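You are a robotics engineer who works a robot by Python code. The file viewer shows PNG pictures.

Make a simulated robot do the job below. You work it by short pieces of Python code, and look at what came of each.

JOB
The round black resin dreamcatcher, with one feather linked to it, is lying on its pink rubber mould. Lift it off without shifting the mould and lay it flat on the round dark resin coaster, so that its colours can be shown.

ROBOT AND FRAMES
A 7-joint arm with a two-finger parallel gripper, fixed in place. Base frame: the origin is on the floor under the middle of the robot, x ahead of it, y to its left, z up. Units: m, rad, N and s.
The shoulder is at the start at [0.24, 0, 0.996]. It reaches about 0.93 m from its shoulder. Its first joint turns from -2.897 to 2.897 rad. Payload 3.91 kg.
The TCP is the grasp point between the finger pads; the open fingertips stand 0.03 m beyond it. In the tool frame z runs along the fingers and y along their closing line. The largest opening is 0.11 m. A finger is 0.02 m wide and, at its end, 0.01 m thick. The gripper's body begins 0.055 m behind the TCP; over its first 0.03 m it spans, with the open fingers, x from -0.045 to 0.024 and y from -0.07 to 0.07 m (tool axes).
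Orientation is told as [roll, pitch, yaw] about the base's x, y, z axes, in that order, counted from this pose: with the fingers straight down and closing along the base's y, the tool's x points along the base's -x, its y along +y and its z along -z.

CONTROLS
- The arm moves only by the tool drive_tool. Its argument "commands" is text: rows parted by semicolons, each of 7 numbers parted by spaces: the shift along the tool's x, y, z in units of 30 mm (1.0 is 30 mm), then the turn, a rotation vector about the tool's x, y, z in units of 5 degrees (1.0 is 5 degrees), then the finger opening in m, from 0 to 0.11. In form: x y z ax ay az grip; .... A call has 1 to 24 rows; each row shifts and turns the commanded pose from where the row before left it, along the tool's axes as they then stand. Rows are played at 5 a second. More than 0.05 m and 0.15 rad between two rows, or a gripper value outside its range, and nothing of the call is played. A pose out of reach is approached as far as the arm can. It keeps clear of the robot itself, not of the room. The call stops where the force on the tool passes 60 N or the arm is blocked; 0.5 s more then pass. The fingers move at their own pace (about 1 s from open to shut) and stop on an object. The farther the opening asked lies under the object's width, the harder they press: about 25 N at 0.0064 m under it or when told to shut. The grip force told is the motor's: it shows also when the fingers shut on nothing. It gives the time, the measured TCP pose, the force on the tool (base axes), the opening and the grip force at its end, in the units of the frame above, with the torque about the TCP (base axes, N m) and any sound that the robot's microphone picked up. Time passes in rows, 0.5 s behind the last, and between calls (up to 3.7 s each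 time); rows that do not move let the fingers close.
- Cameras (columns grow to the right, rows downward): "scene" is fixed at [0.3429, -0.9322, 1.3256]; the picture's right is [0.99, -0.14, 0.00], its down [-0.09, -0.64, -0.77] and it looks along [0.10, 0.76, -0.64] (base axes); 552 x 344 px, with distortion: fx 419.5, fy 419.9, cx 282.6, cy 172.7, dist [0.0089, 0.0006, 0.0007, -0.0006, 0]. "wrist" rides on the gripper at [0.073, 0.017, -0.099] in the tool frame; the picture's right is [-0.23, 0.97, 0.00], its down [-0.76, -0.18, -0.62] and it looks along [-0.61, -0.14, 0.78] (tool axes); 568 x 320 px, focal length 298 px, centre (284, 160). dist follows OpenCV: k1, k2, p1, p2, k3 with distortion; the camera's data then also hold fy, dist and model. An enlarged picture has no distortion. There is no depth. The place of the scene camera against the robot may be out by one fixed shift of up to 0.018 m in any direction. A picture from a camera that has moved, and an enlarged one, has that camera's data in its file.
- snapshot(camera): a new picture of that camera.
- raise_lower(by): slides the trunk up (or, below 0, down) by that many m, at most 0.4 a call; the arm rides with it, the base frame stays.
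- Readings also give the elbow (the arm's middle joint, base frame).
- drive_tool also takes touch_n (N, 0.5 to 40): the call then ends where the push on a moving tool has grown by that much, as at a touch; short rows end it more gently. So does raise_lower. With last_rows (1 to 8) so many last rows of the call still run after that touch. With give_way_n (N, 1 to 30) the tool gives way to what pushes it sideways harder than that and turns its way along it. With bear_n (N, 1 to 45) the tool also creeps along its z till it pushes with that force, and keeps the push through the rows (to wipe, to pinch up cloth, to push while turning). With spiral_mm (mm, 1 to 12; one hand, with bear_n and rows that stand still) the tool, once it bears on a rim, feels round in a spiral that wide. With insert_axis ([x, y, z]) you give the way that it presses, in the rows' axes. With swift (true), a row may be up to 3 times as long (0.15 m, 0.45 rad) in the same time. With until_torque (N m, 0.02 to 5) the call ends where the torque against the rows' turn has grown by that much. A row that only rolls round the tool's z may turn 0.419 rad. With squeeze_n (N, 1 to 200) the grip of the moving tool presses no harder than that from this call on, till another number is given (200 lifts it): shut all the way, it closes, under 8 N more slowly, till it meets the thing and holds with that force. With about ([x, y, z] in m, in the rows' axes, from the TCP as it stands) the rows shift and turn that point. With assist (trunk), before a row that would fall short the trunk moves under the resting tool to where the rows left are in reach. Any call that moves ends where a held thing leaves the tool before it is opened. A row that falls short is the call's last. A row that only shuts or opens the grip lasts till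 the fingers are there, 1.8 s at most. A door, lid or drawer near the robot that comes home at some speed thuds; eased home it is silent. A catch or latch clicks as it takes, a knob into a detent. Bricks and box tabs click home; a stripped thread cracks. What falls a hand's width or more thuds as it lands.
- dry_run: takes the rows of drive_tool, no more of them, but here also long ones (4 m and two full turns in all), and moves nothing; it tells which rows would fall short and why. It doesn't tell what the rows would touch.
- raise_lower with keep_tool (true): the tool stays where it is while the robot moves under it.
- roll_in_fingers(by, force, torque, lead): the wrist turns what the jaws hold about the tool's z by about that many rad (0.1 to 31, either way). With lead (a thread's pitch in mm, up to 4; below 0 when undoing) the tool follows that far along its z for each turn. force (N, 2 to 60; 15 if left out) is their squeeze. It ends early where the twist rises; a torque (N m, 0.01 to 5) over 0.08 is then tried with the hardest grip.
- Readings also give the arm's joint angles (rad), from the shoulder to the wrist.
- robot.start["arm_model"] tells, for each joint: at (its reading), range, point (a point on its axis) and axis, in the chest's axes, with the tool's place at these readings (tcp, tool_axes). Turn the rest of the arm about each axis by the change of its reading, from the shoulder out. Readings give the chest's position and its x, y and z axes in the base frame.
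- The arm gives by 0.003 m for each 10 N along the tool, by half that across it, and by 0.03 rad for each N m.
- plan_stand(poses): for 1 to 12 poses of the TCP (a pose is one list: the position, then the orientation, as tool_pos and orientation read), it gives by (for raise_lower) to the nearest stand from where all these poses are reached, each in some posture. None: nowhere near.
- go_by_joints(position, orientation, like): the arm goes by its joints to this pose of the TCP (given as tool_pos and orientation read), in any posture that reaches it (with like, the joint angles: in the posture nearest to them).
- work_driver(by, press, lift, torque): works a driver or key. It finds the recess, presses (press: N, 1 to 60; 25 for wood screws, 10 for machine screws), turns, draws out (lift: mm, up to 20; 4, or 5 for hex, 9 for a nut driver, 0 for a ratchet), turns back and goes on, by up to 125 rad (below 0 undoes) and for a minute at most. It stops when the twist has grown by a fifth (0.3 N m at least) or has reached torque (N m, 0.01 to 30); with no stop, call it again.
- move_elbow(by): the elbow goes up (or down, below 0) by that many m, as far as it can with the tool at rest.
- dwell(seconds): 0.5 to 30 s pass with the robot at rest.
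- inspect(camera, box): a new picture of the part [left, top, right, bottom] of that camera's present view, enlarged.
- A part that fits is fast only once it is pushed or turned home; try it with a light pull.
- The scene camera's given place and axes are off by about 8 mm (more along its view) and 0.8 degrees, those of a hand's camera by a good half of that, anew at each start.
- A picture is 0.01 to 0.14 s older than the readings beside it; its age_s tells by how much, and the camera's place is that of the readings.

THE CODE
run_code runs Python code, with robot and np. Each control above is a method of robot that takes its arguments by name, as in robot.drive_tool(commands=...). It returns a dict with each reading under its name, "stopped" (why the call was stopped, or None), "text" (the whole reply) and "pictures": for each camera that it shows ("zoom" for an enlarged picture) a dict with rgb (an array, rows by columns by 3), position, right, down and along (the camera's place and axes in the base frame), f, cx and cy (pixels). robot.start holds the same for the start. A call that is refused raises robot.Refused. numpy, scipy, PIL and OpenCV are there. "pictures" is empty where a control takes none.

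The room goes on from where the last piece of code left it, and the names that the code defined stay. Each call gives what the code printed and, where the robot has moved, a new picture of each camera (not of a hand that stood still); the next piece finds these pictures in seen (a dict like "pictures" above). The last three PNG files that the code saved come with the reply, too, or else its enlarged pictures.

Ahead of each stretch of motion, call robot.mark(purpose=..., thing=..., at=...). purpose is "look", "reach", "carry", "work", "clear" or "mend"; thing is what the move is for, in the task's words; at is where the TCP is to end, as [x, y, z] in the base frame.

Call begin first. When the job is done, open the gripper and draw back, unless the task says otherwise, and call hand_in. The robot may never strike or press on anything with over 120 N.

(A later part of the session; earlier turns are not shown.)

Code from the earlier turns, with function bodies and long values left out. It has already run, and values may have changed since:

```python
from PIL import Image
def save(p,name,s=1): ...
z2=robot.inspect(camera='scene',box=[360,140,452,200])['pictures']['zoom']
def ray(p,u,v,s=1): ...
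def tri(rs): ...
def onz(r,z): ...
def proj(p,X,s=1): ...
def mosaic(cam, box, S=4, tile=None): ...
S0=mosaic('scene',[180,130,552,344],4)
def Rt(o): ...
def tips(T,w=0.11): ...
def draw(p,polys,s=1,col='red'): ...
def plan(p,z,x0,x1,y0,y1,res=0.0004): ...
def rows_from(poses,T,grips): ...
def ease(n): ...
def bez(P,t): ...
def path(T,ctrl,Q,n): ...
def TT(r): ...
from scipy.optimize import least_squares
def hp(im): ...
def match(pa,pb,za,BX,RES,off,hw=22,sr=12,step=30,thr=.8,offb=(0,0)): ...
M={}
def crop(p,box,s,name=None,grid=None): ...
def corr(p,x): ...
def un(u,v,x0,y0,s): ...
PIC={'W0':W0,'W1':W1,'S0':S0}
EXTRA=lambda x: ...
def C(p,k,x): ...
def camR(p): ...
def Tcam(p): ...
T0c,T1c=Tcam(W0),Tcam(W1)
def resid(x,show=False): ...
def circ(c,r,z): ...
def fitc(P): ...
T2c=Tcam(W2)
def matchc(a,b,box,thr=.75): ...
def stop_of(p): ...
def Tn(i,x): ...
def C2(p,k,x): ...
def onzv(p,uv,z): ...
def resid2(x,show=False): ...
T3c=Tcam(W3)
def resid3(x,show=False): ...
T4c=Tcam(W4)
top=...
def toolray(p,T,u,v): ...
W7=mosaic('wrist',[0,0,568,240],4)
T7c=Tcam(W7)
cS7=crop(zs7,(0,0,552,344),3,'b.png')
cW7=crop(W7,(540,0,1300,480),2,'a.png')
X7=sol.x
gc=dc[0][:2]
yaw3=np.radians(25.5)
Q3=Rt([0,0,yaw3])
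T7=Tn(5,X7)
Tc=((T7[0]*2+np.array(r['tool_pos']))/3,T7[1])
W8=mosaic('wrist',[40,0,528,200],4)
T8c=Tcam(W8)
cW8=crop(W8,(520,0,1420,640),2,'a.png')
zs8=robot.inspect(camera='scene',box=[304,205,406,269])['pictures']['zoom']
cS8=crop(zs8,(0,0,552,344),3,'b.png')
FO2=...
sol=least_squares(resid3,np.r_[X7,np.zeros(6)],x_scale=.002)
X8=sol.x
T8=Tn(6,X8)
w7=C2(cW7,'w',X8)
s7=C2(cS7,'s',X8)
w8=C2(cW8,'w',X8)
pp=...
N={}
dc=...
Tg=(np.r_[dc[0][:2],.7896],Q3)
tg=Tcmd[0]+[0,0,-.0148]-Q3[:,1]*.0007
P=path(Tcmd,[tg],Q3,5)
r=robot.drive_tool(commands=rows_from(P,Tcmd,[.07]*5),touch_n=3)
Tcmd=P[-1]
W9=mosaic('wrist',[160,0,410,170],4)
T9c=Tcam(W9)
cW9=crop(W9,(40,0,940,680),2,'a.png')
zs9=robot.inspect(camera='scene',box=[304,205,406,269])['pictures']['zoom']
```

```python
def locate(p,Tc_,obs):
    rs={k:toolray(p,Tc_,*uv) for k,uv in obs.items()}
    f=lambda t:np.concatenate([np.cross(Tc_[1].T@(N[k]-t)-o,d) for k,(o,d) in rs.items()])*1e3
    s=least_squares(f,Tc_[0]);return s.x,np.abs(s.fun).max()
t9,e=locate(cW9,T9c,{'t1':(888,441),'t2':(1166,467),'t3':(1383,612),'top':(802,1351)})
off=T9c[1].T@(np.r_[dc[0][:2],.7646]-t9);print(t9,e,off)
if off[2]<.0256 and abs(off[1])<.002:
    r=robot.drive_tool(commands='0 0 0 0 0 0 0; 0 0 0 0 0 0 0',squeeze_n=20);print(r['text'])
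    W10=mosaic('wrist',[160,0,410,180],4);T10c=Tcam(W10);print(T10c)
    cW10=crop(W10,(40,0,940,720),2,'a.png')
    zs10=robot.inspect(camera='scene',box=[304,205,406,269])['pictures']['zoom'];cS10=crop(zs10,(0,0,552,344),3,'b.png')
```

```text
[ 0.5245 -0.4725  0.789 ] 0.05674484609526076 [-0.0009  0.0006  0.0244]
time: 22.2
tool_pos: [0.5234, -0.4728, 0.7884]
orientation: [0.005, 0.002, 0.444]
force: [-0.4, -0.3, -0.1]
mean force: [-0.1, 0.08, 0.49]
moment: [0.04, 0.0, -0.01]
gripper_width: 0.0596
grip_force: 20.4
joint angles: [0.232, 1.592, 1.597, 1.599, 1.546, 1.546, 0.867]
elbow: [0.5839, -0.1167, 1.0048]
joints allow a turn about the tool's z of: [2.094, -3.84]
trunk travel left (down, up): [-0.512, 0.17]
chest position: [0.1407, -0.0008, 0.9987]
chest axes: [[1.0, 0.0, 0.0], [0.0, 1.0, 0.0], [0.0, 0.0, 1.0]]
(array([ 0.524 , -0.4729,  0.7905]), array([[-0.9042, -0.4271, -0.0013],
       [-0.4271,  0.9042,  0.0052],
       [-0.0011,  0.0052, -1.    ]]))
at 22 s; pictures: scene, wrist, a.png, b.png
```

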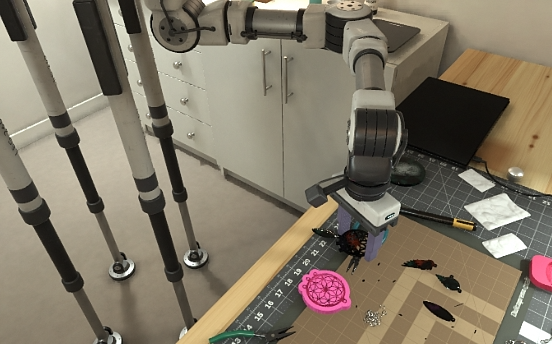

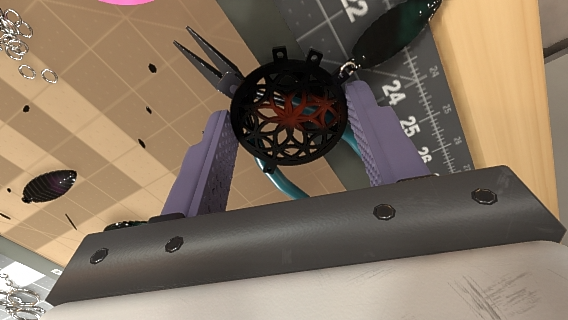

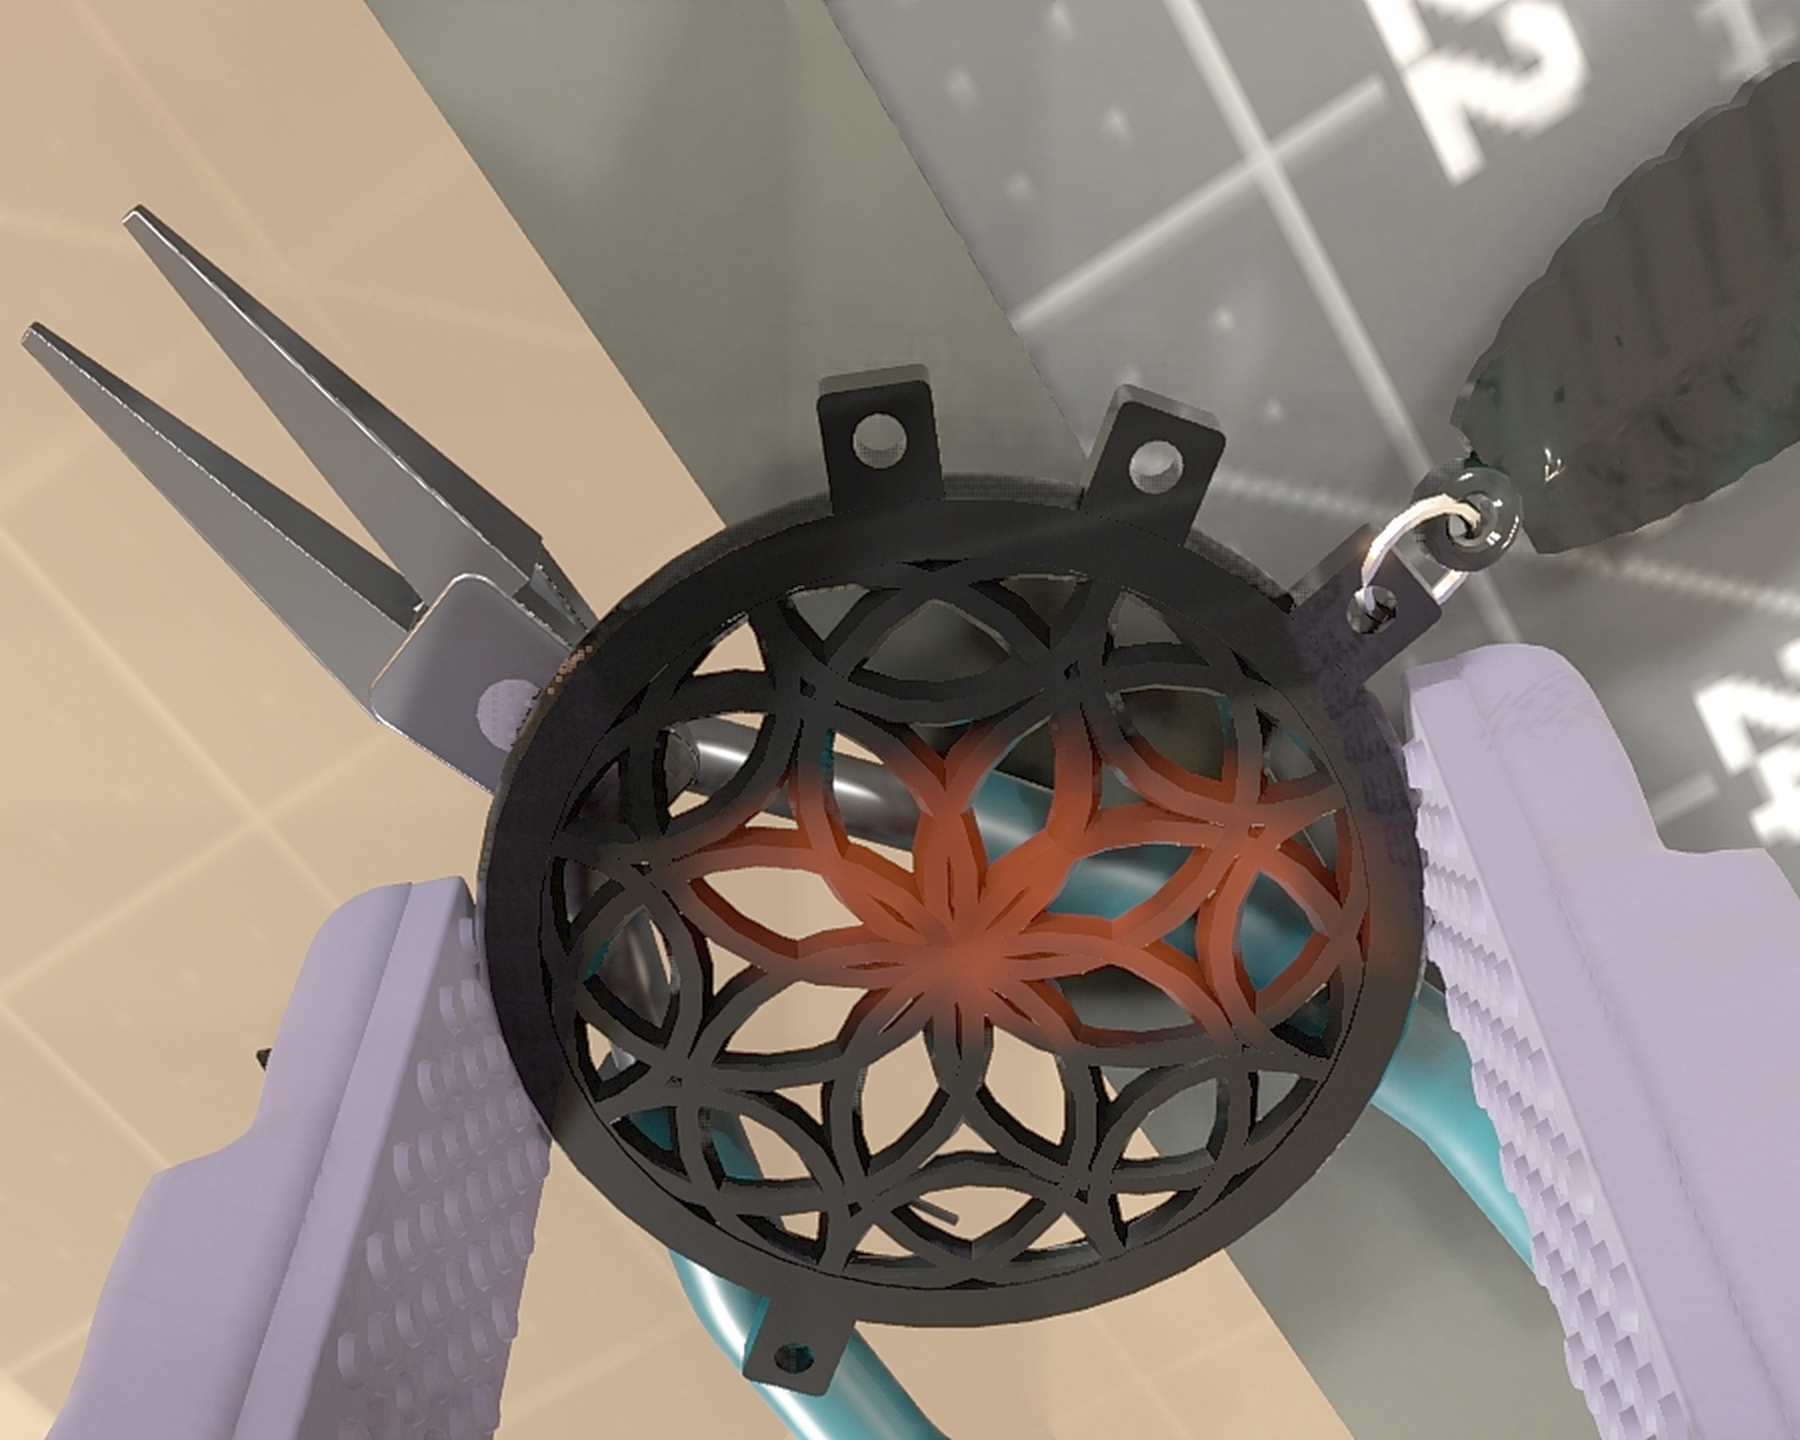

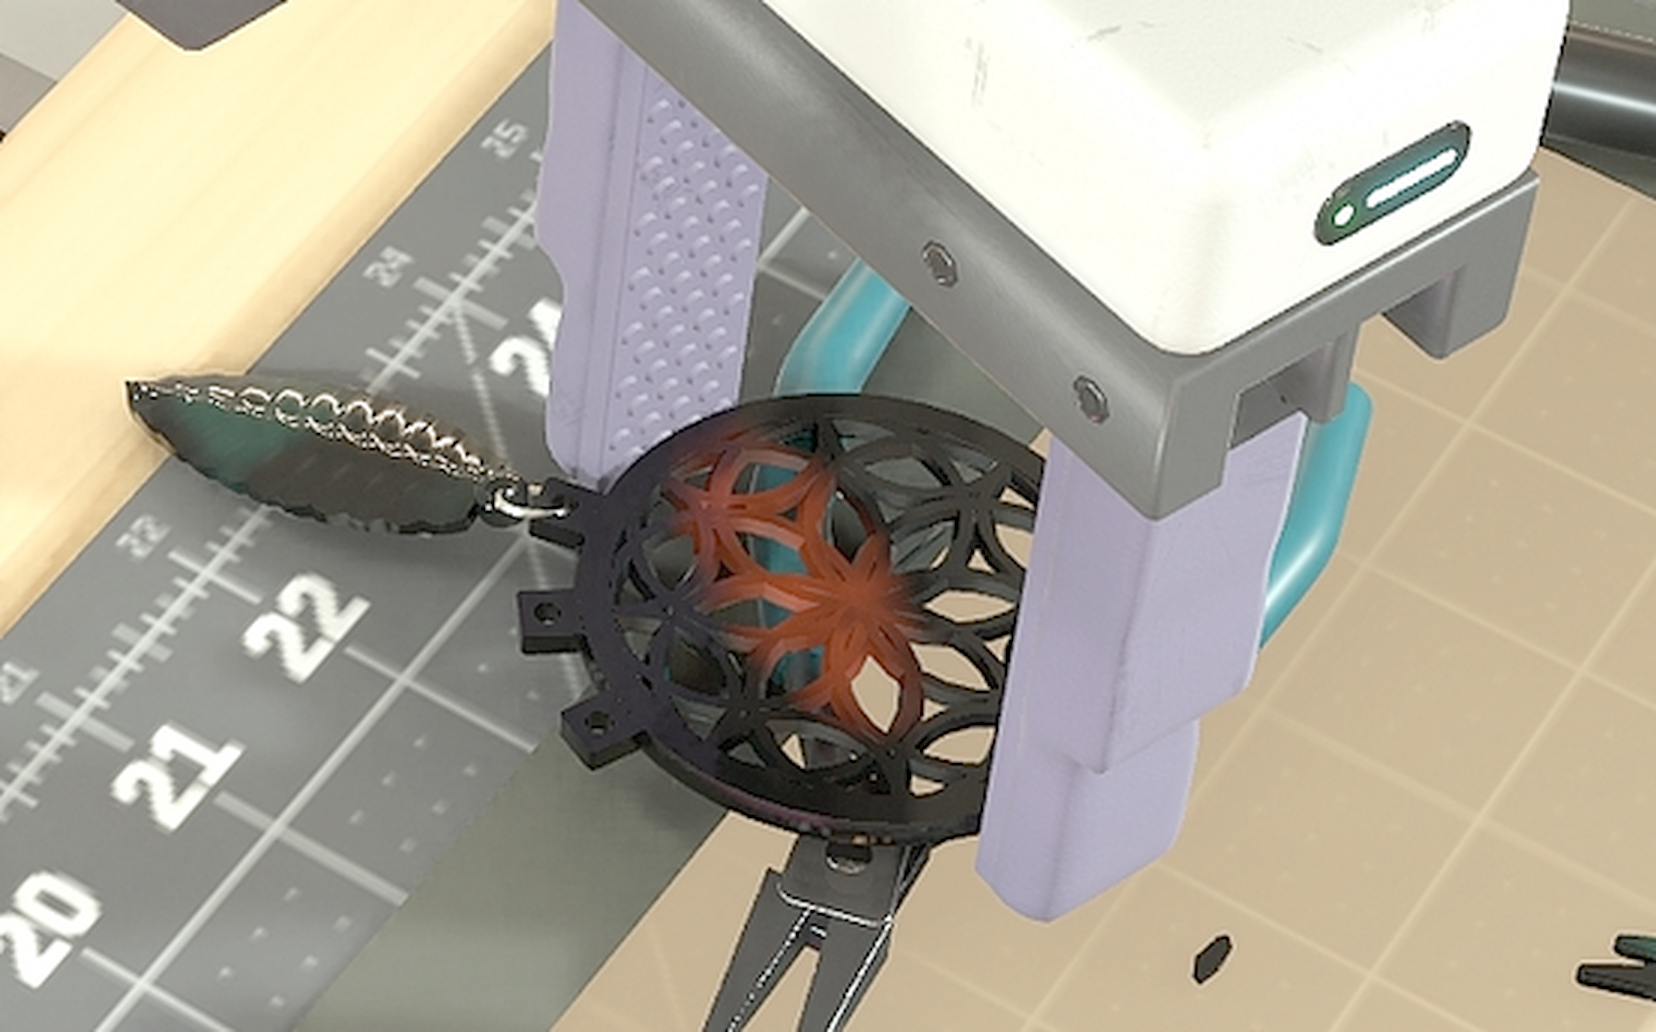

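```python
cz=C2(z2,'s',X8);wz=C2(W7,'w',X8)
topw=[(1407+240,690),(1412+240,635),(1450+240,568),(1520+240,510),(1600+240,478),(1680+240,472),(1750+240,492)]
for h in(.756,.757,.758,.759):
    a=[onz(ray(cz,*uv,2),h) for uv in top];b=[onz(ray(wz,*uv),h) for uv in topw]
    print(h,fitc(a),fitc(b),fitc(a+b))
cc=fitc([onz(ray(cz,*uv,2),.7575) for uv in top])[0][:2];print(cc)
yaw4=np.radians(75);Q4=Rt([0,0,yaw4]);tr=np.array([np.cos(np.radians(215)),np.sin(np.radians(215)),0])
goal=np.r_[cc,.846]+tr*.076
p0=Tcmd[0];ctrl=[p0+[0,0,.05],p0+[0,0,.1],np.r_[(p0*.8+goal*.2)[:2],.875],np.r_[(p0*.2+goal*.8)[:2],.868],goal]
P=path(Tcmd,ctrl,Q4,24)
fr=[np.linalg.norm((q-p0)[:2])/np.linalg.norm((goal-p0)[:2]) for q,_ in P]
P=[(q,Rt([0,0,yaw3+(yaw4-yaw3)*f])) for (q,_),f in zip(P,fr)]
print(np.array([q for q,_ in P])[::2])
dr=robot.dry_run(commands=rows_from(P[::2]+[P[-1],(np.r_[cc,.786],Q4)],Tcmd,[0]*14))['text'];print(dr)
if 'every row' in dr:
    robot.mark(purpose='carry',thing='round black resin dreamcatcher',at=[float(cc[0]),float(cc[1]),.788])
    r=robot.drive_tool(commands=rows_from(P,Tcmd,[0]*24));print(r['text']);Tcmd=P[-1]
    W11=mosaic('wrist',[60,0,508,240],4);T11c=Tcam(W11);print(T11c)
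    cW11=crop(W11,(0,0,1792,960),1,'a.png')
    zs11=robot.inspect(camera='scene',box=[320,130,458,216])['pictures']['zoom'];cS11=crop(zs11,(0,0,552,344),3,'b.png')
```

```text
0.756 (array([ 0.6783, -0.2847,  0.0482]), np.float64(0.0009363552430014868)) (array([ 0.6751, -0.2882,  0.0443]), np.float64(0.0005657225769405694)) (array([ 0.6786, -0.285 ,  0.0479]), np.float64(0.0028458864828732264))
0.757 (array([ 0.6778, -0.2859,  0.0481]), np.float64(0.0009347082389968356)) (array([ 0.6741, -0.2888,  0.0441]), np.float64(0.0005632476360200311)) (array([ 0.6779, -0.286 ,  0.0478]), np.float64(0.0025107366489634103))
0.758 (array([ 0.6772, -0.287 ,  0.048 ]), np.float64(0.0009330612348389805)) (array([ 0.6732, -0.2893,  0.0439]), np.float64(0.0005607726951697006)) (array([ 0.6772, -0.2869,  0.0477]), np.float64(0.0021754547405354527))
0.759 (array([ 0.6766, -0.2881,  0.0479]), np.float64(0.0009314142306700371)) (array([ 0.6723, -0.2899,  0.0437]), np.float64(0.0005582977543478057)) (array([ 0.6765, -0.2879,  0.0476]), np.float64(0.0023066818076323756))
[ 0.6775 -0.2864]
[[ 0.5251 -0.4723  0.7904]
 [ 0.5251 -0.4723  0.7992]
 [ 0.5253 -0.472   0.8154]
 [ 0.5267 -0.4698  0.837 ]
 [ 0.5331 -0.4597  0.8595]
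 [ 0.5469 -0.4378  0.8698]
 [ 0.5625 -0.4133  0.8701]
 [ 0.5775 -0.3896  0.8667]
 [ 0.5911 -0.3681  0.8618]
 [ 0.6024 -0.3503  0.8562]
 [ 0.6105 -0.3375  0.8507]
 [ 0.6147 -0.3309  0.8466]]
every row is in reach
time: 27.4
tool_pos: [0.615, -0.3299, 0.8459]
orientation: [0.003, 0.001, 1.311]
force: [0.1, 0.7, 0.7]
moment: [-0.02, 0.01, -0.01]
gripper_width: 0.0596
grip_force: 19.6
joint angles: [-0.185, 1.681, 1.518, 1.799, 1.45, 1.597, 0.211]
elbow: [0.6018, 0.0316, 1.0399]
joints allow a turn about the tool's z of: [2.793, -3.316]
trunk travel left (down, up): [-0.512, 0.17]
chest position: [0.14, -0.0003, 0.9968]
chest axes: [[1.0, 0.0, 0.0], [0.0, 1.0, -0.0001], [0.0, 0.0001, 1.0]]
(array([ 0.6152, -0.3295,  0.8458]), array([[-0.259 , -0.9659, -0.0007],
       [-0.9659,  0.259 ,  0.0035],
       [-0.0032,  0.0016, -1.    ]]))
at 27 s; pictures: scene, wrist, a.png, b.png
```

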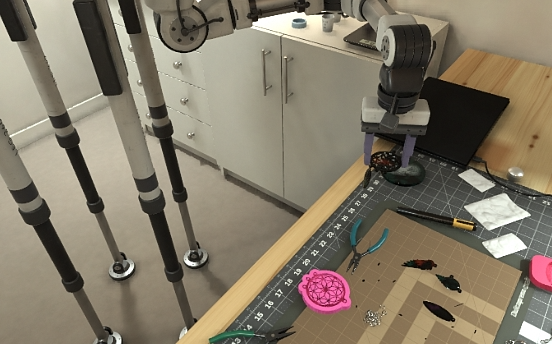

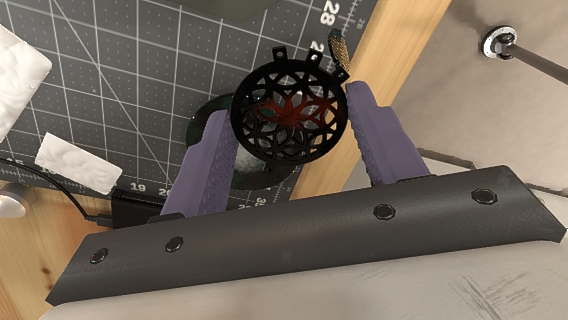

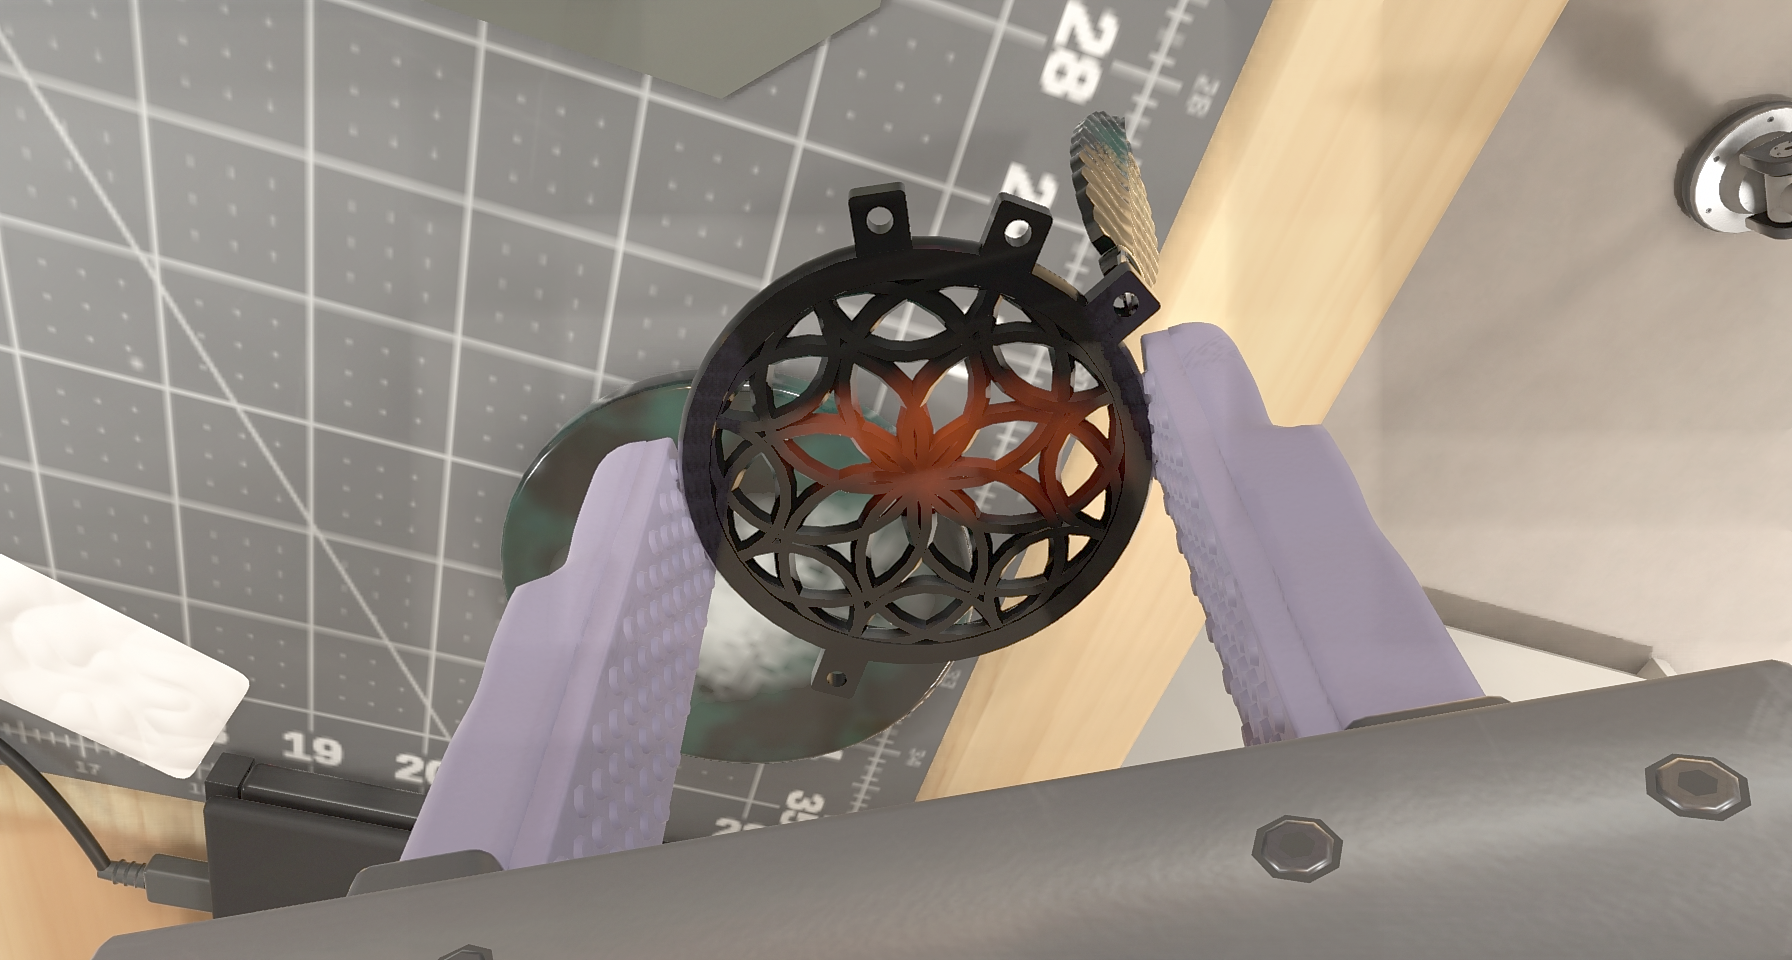

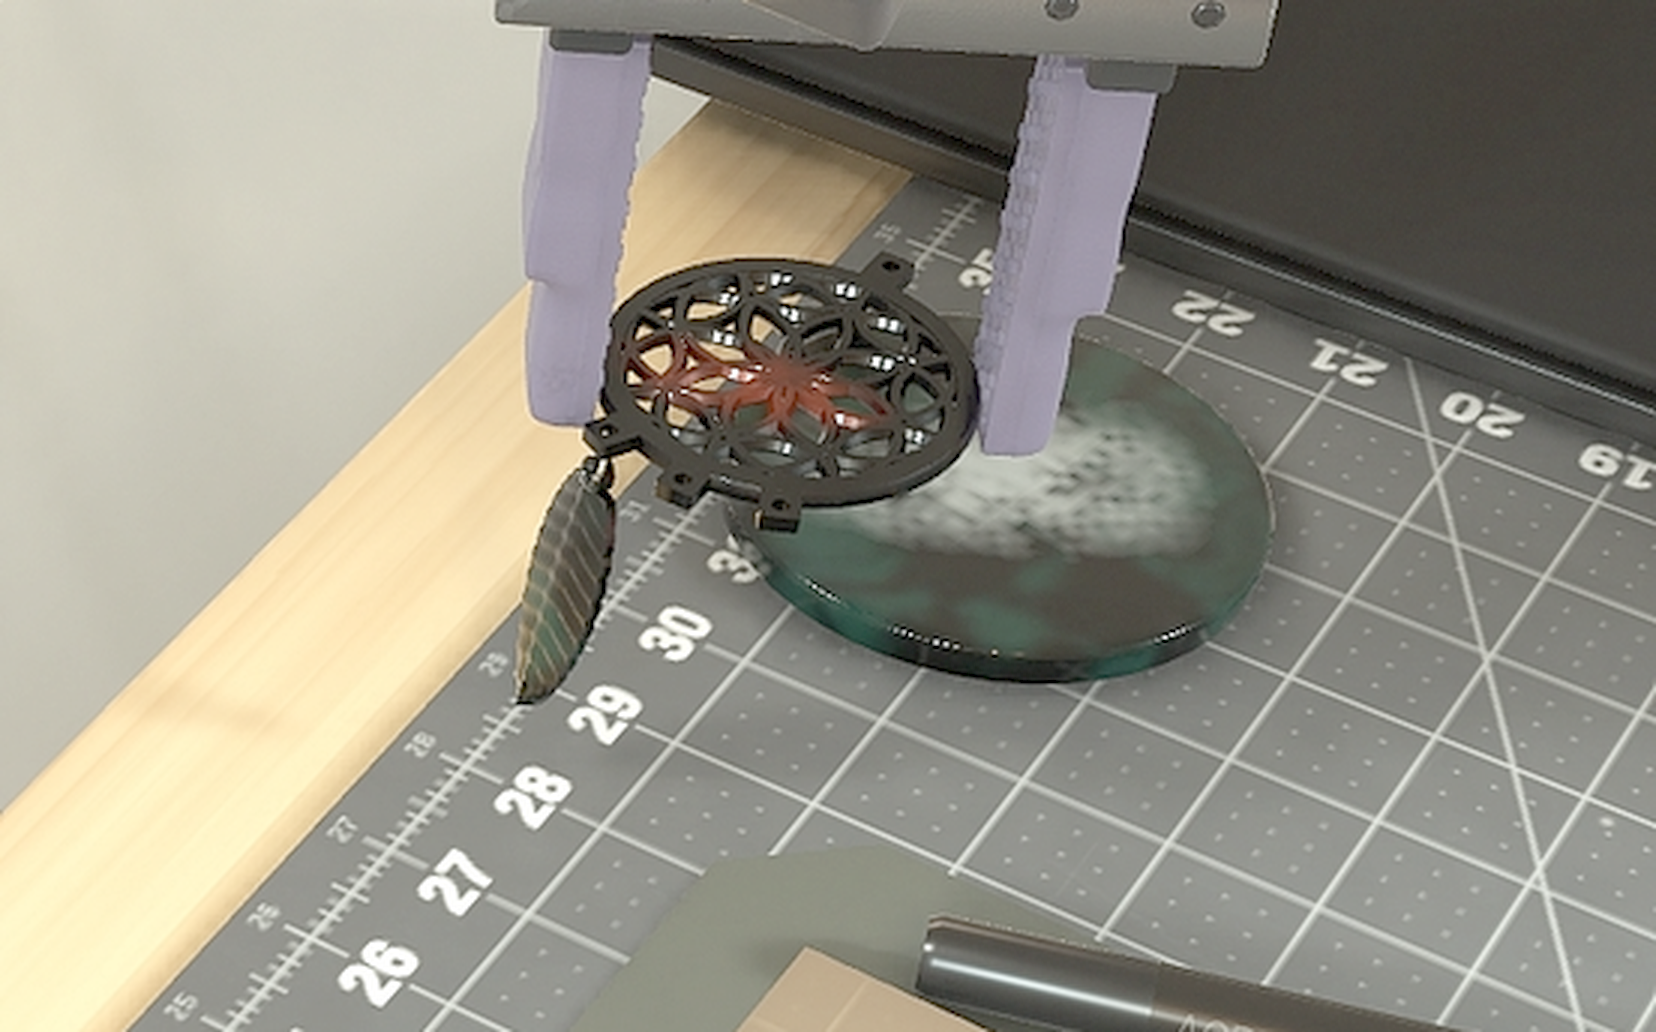

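```python
STOPS=[T0c,T1c,T2c,T3c,T4c,T7c,T8c,T11c];PIC['W11']=W11;X=X8[:17]
for b in('W7','S0'): M['W11',b]=matchc('W11',b,(.5,.9,-.5,-.2))
print({k:len(v) for k,v in M.items() if k[0]=='W11'})
sol=least_squares(resid3,np.r_[X8,np.zeros(6)],x_scale=.002);X11=sol.x
T11=Tn(7,X11);print(T11,X11[12])
w11=C2(W11,'w',X11);s11=C2(cS11,'s',X11);cz=C2(z2,'s',X11)
print('tip',tri([ray(w11,1122,118),ray(s11,519,701)]))
for n,a,b in(('t1',(879,220),(779,506)),('t2',(1017,233),(683,480)),('t3',(1126,305),(604,431)),('top',(837,679),(891,266))):
    Y,e=tri([ray(w11,*a),ray(s11,*b)]);print(n,Y,T11[1].T@(Y-T11[0]),e[0])
tw=[(502,552),(513,495),(560,437),(610,405),(690,382),(690,755),(760,763),(830,752),(890,725),(940,680)]
for h in(.756,.757,.758,.759,.76):
    a=[onz(ray(cz,*uv,2),h) for uv in top];b=[onz(ray(w11,*uv),h) for uv in tw]
    print(h,fitc(a),fitc(b))
```

```text
{('W11', 'W7'): 20, ('W11', 'S0'): 59}
(array([ 0.6156, -0.3293,  0.8459]), array([[-0.2586, -0.966 , -0.0006],
       [-0.966 ,  0.2586,  0.0037],
       [-0.0035,  0.0016, -1.    ]])) 0.7519414485624497
tip (array([ 0.5742, -0.34  ,  0.7666]), [np.float64(7.131719553786645e-05), np.float64(7.131719553783943e-05)])
t1 [ 0.6042 -0.36    0.8209] [0.0327 0.0031 0.0249] 8.781438533238949e-05
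t2 [ 0.5913 -0.3515  0.8209] [0.0278 0.0177 0.025 ] 6.452194334532915e-05
t3 [ 0.5833 -0.3372  0.8202] [0.0161 0.0292 0.0257] 0.00026682063073537715
top [ 0.6412 -0.3051  0.8225] [-0.03   -0.0185  0.0235] 7.609824927663296e-05
0.756 (array([ 0.678 , -0.2849,  0.0481]), np.float64(0.0009325363561443617)) (array([ 0.6776, -0.2864,  0.048 ]), np.float64(0.0002719259560968537))
0.757 (array([ 0.6774, -0.286 ,  0.048 ]), np.float64(0.0009308950357097903)) (array([ 0.6771, -0.2869,  0.0477]), np.float64(0.00027055498602925054))
0.758 (array([ 0.6768, -0.2871,  0.0479]), np.float64(0.0009292537152962091)) (array([ 0.6767, -0.2875,  0.0475]), np.float64(0.00026918401594408503))
0.759 (array([ 0.6762, -0.2883,  0.0479]), np.float64(0.0009276123948108103)) (array([ 0.6762, -0.2881,  0.0473]), np.float64(0.0002678130459831257))
0.76 (array([ 0.6756, -0.2894,  0.0478]), np.float64(0.0009259710745290334)) (array([ 0.6757, -0.2887,  0.047 ]), np.float64(0.0002664420759009786))
at 27 s; pictures: none, as the robot has not moved
```

```python
cc=np.array([.6767,-.2875])
end=np.r_[cc,0]+Q4[:,0]*.0009;p0=Tcmd[0];d=(end-p0)*[1,1,0]
sz=[(.015,.8448),(.055,.8415),(.11,.837),(.18,.833),(.26,.8305),(.34,.8283),(.42,.8258),(.5,.823),(.58,.8198),(.655,.8163),(.73,.8125),(.8,.8085),(.865,.8045),(.925,.8005),(.97,.797),(.995,.7942),(1,.792),(1,.7903),(1,.7892),(1,.7884)]
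P=[(np.r_[(p0+d*s)[:2],z],Q4) for s,z in sz]
robot.mark(purpose='carry',thing='round black resin dreamcatcher',at=[float(end[0]),float(end[1]),.7884])
r=robot.drive_tool(commands=rows_from(P,Tcmd,[0]*len(P)),touch_n=2.5);print(r['text']);Tcmd=P[-1]
W12=mosaic('wrist',[100,0,468,220],4);T12c=Tcam(W12);print(T12c)
cW12=crop(W12,(0,0,1472,880),1,'a.png')
zs12=robot.inspect(camera='scene',box=[345,140,447,204])['pictures']['zoom'];cS12=crop(zs12,(0,0,552,344),3,'b.png')
```

```text
time: 32.7
tool_pos: [0.6762, -0.2884, 0.7908]
orientation: [0.003, 0.001, 1.311]
force: [0.3, 0.1, 0.0]
moment: [-0.01, -0.03, -0.01]
gripper_width: 0.0596
grip_force: 19.6
joint angles: [-0.276, 1.609, 1.606, 1.721, 1.536, 1.531, 0.389]
elbow: [0.5982, 0.0625, 1.0068]
joints allow a turn about the tool's z of: [2.618, -3.316]
trunk travel left (down, up): [-0.512, 0.171]
chest position: [0.14, -0.0004, 0.9968]
chest axes: [[1.0, 0.0, 0.0001], [0.0, 1.0, 0.0], [-0.0001, 0.0, 1.0]]
stopped in row 20: the force on the tool changed by as much as was asked; the commanded pose now lies on the row's line, as far along as the tool got
(array([ 0.676 , -0.2885,  0.7908]), array([[-0.2603, -0.9655, -0.0019],
       [-0.9655,  0.2602,  0.0027],
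       [-0.0022,  0.0025, -1.    ]]))
at 33 s; pictures: scene, wrist, a.png, b.png
```

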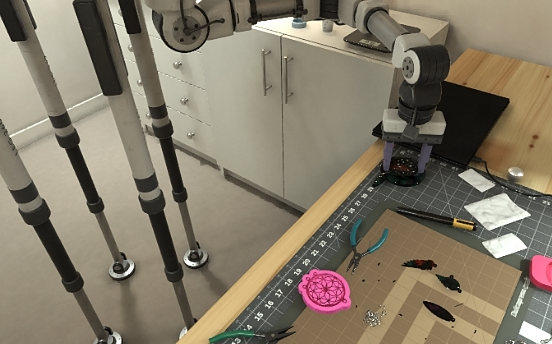

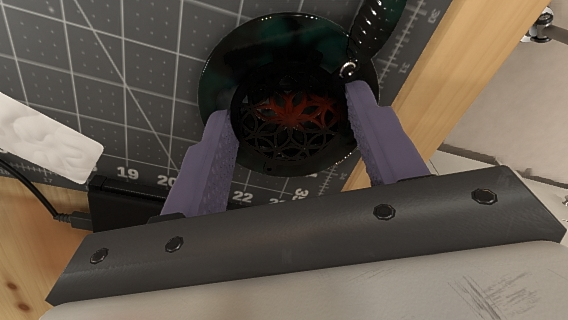

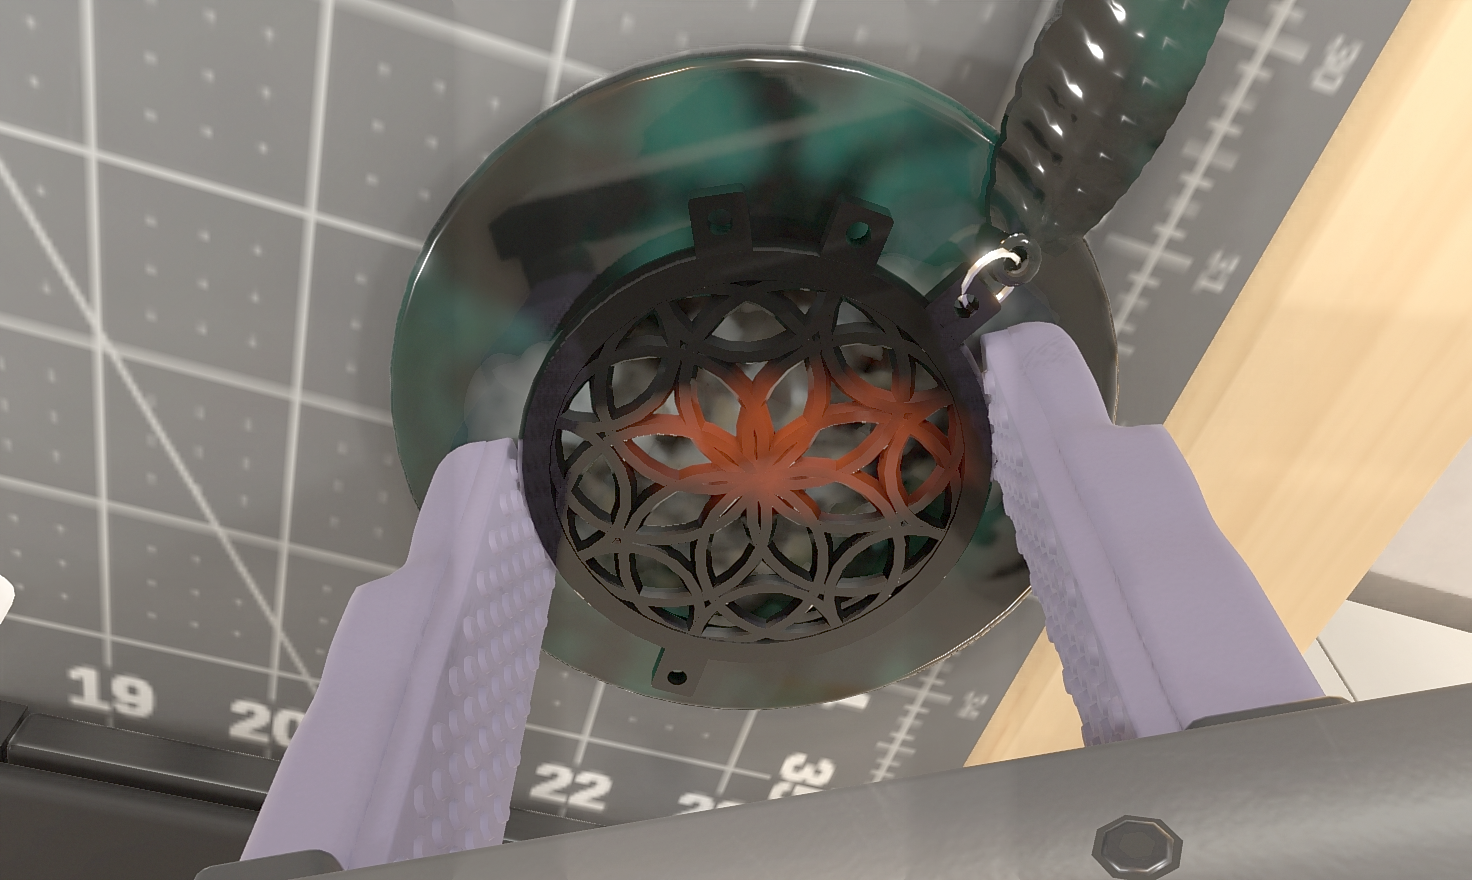

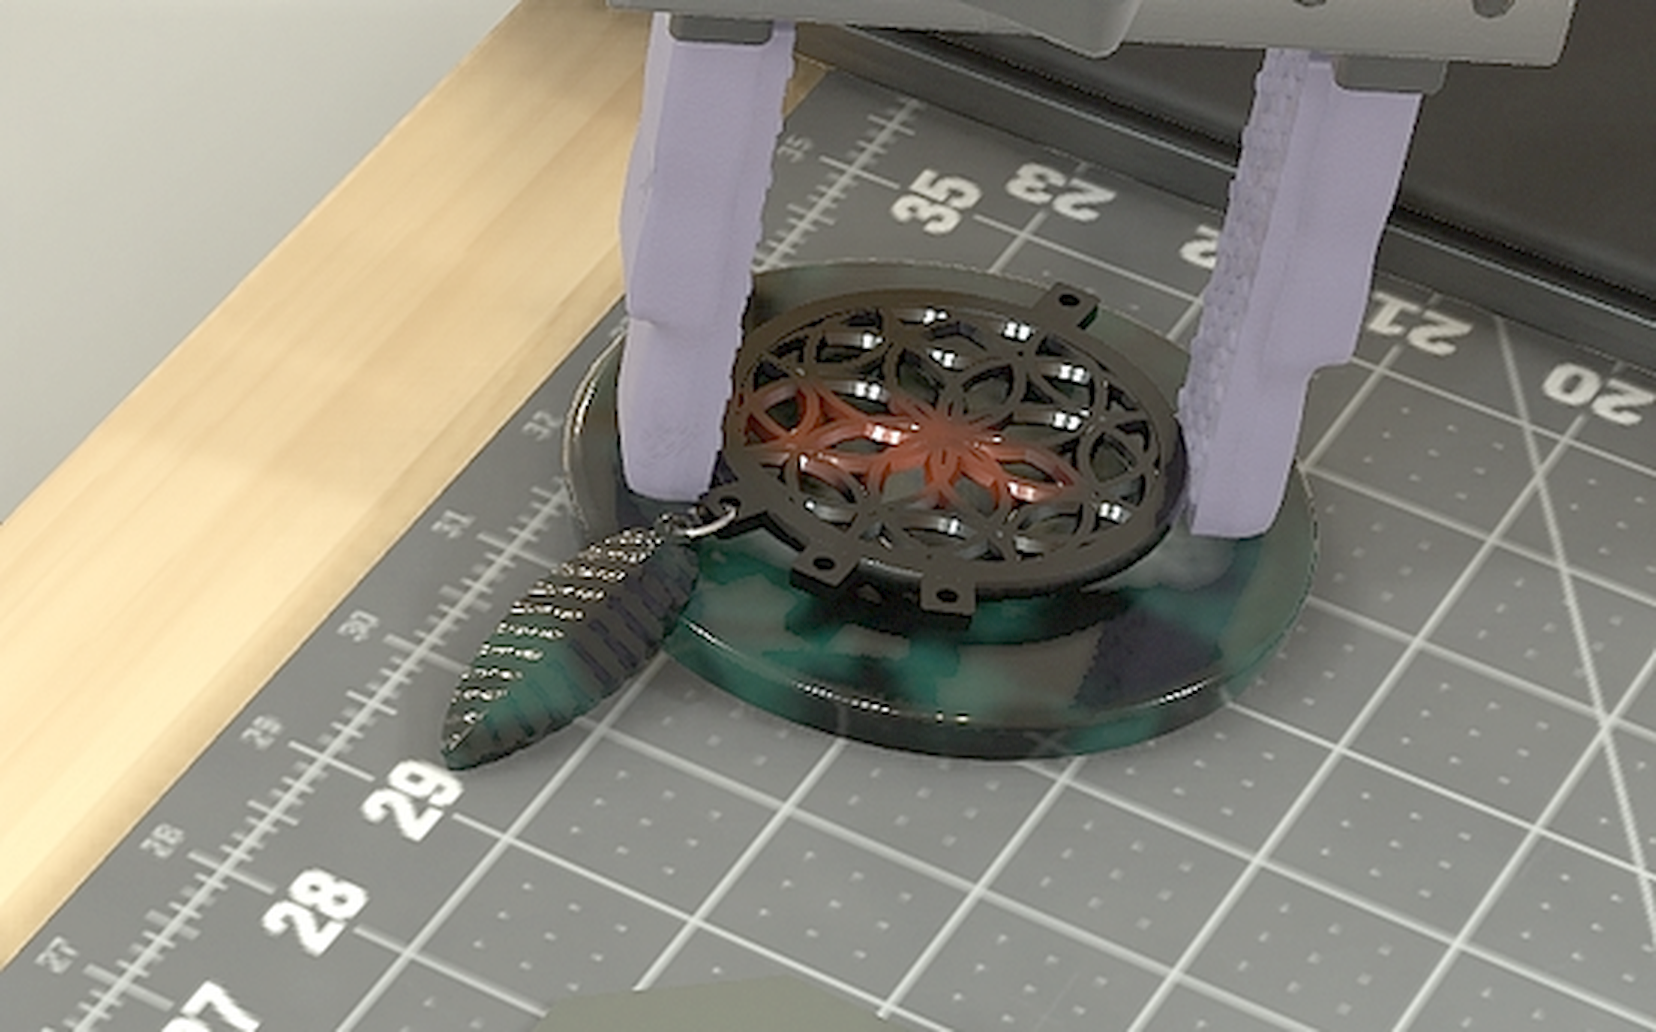

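```python
robot.mark(purpose='clear',thing='round black resin dreamcatcher',at=[.676,-.2884,.891])
dz=np.diff(np.r_[0,ease(9)])*.10
gs=[.068,.068,.07,.078,.086,.094,.1,.1,.1]
r=robot.drive_tool(commands='0 0 0 0 0 0 0.068; 0 0 0 0 0 0 0.068; '+'; '.join(f'0 0 {-d/.03:.4f} 0 0 0 {g}' for d,g in zip(dz,gs)));print(r['text'])
W13=mosaic('wrist',[140,0,424,160],4);T13c=Tcam(W13)
cW13=crop(W13,(150,0,950,520),2,'a.png')
zs13=robot.inspect(camera='scene',box=[356,142,448,200])['pictures']['zoom'];cS13=crop(zs13,(0,0,552,344),3,'b.png')
S13=mosaic('scene',[180,130,552,344],4)
Image.fromarray(((S13['rgb'].astype(int)+S0['rgb'])//2).astype('uint8')).save('c.png')
```

```text
time: 35.8
tool_pos: [0.6761, -0.2884, 0.8904]
orientation: [0.001, 0.003, 1.311]
force: [0.3, 0.0, 0.3]
moment: [-0.04, 0.02, -0.01]
gripper_width: 0.0996
grip_force: 0.0
joint angles: [-0.269, 1.738, 1.468, 1.682, 1.391, 1.651, 0.403]
elbow: [0.5907, 0.0594, 1.0609]
joints allow a turn about the tool's z of: [2.618, -3.491]
trunk travel left (down, up): [-0.512, 0.171]
chest position: [0.14, -0.0003, 0.9968]
chest axes: [[1.0, 0.0, 0.0], [0.0, 1.0, -0.0001], [0.0, 0.0001, 1.0]]
at 36 s; pictures: scene, wrist, a.png, b.png, c.png
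```

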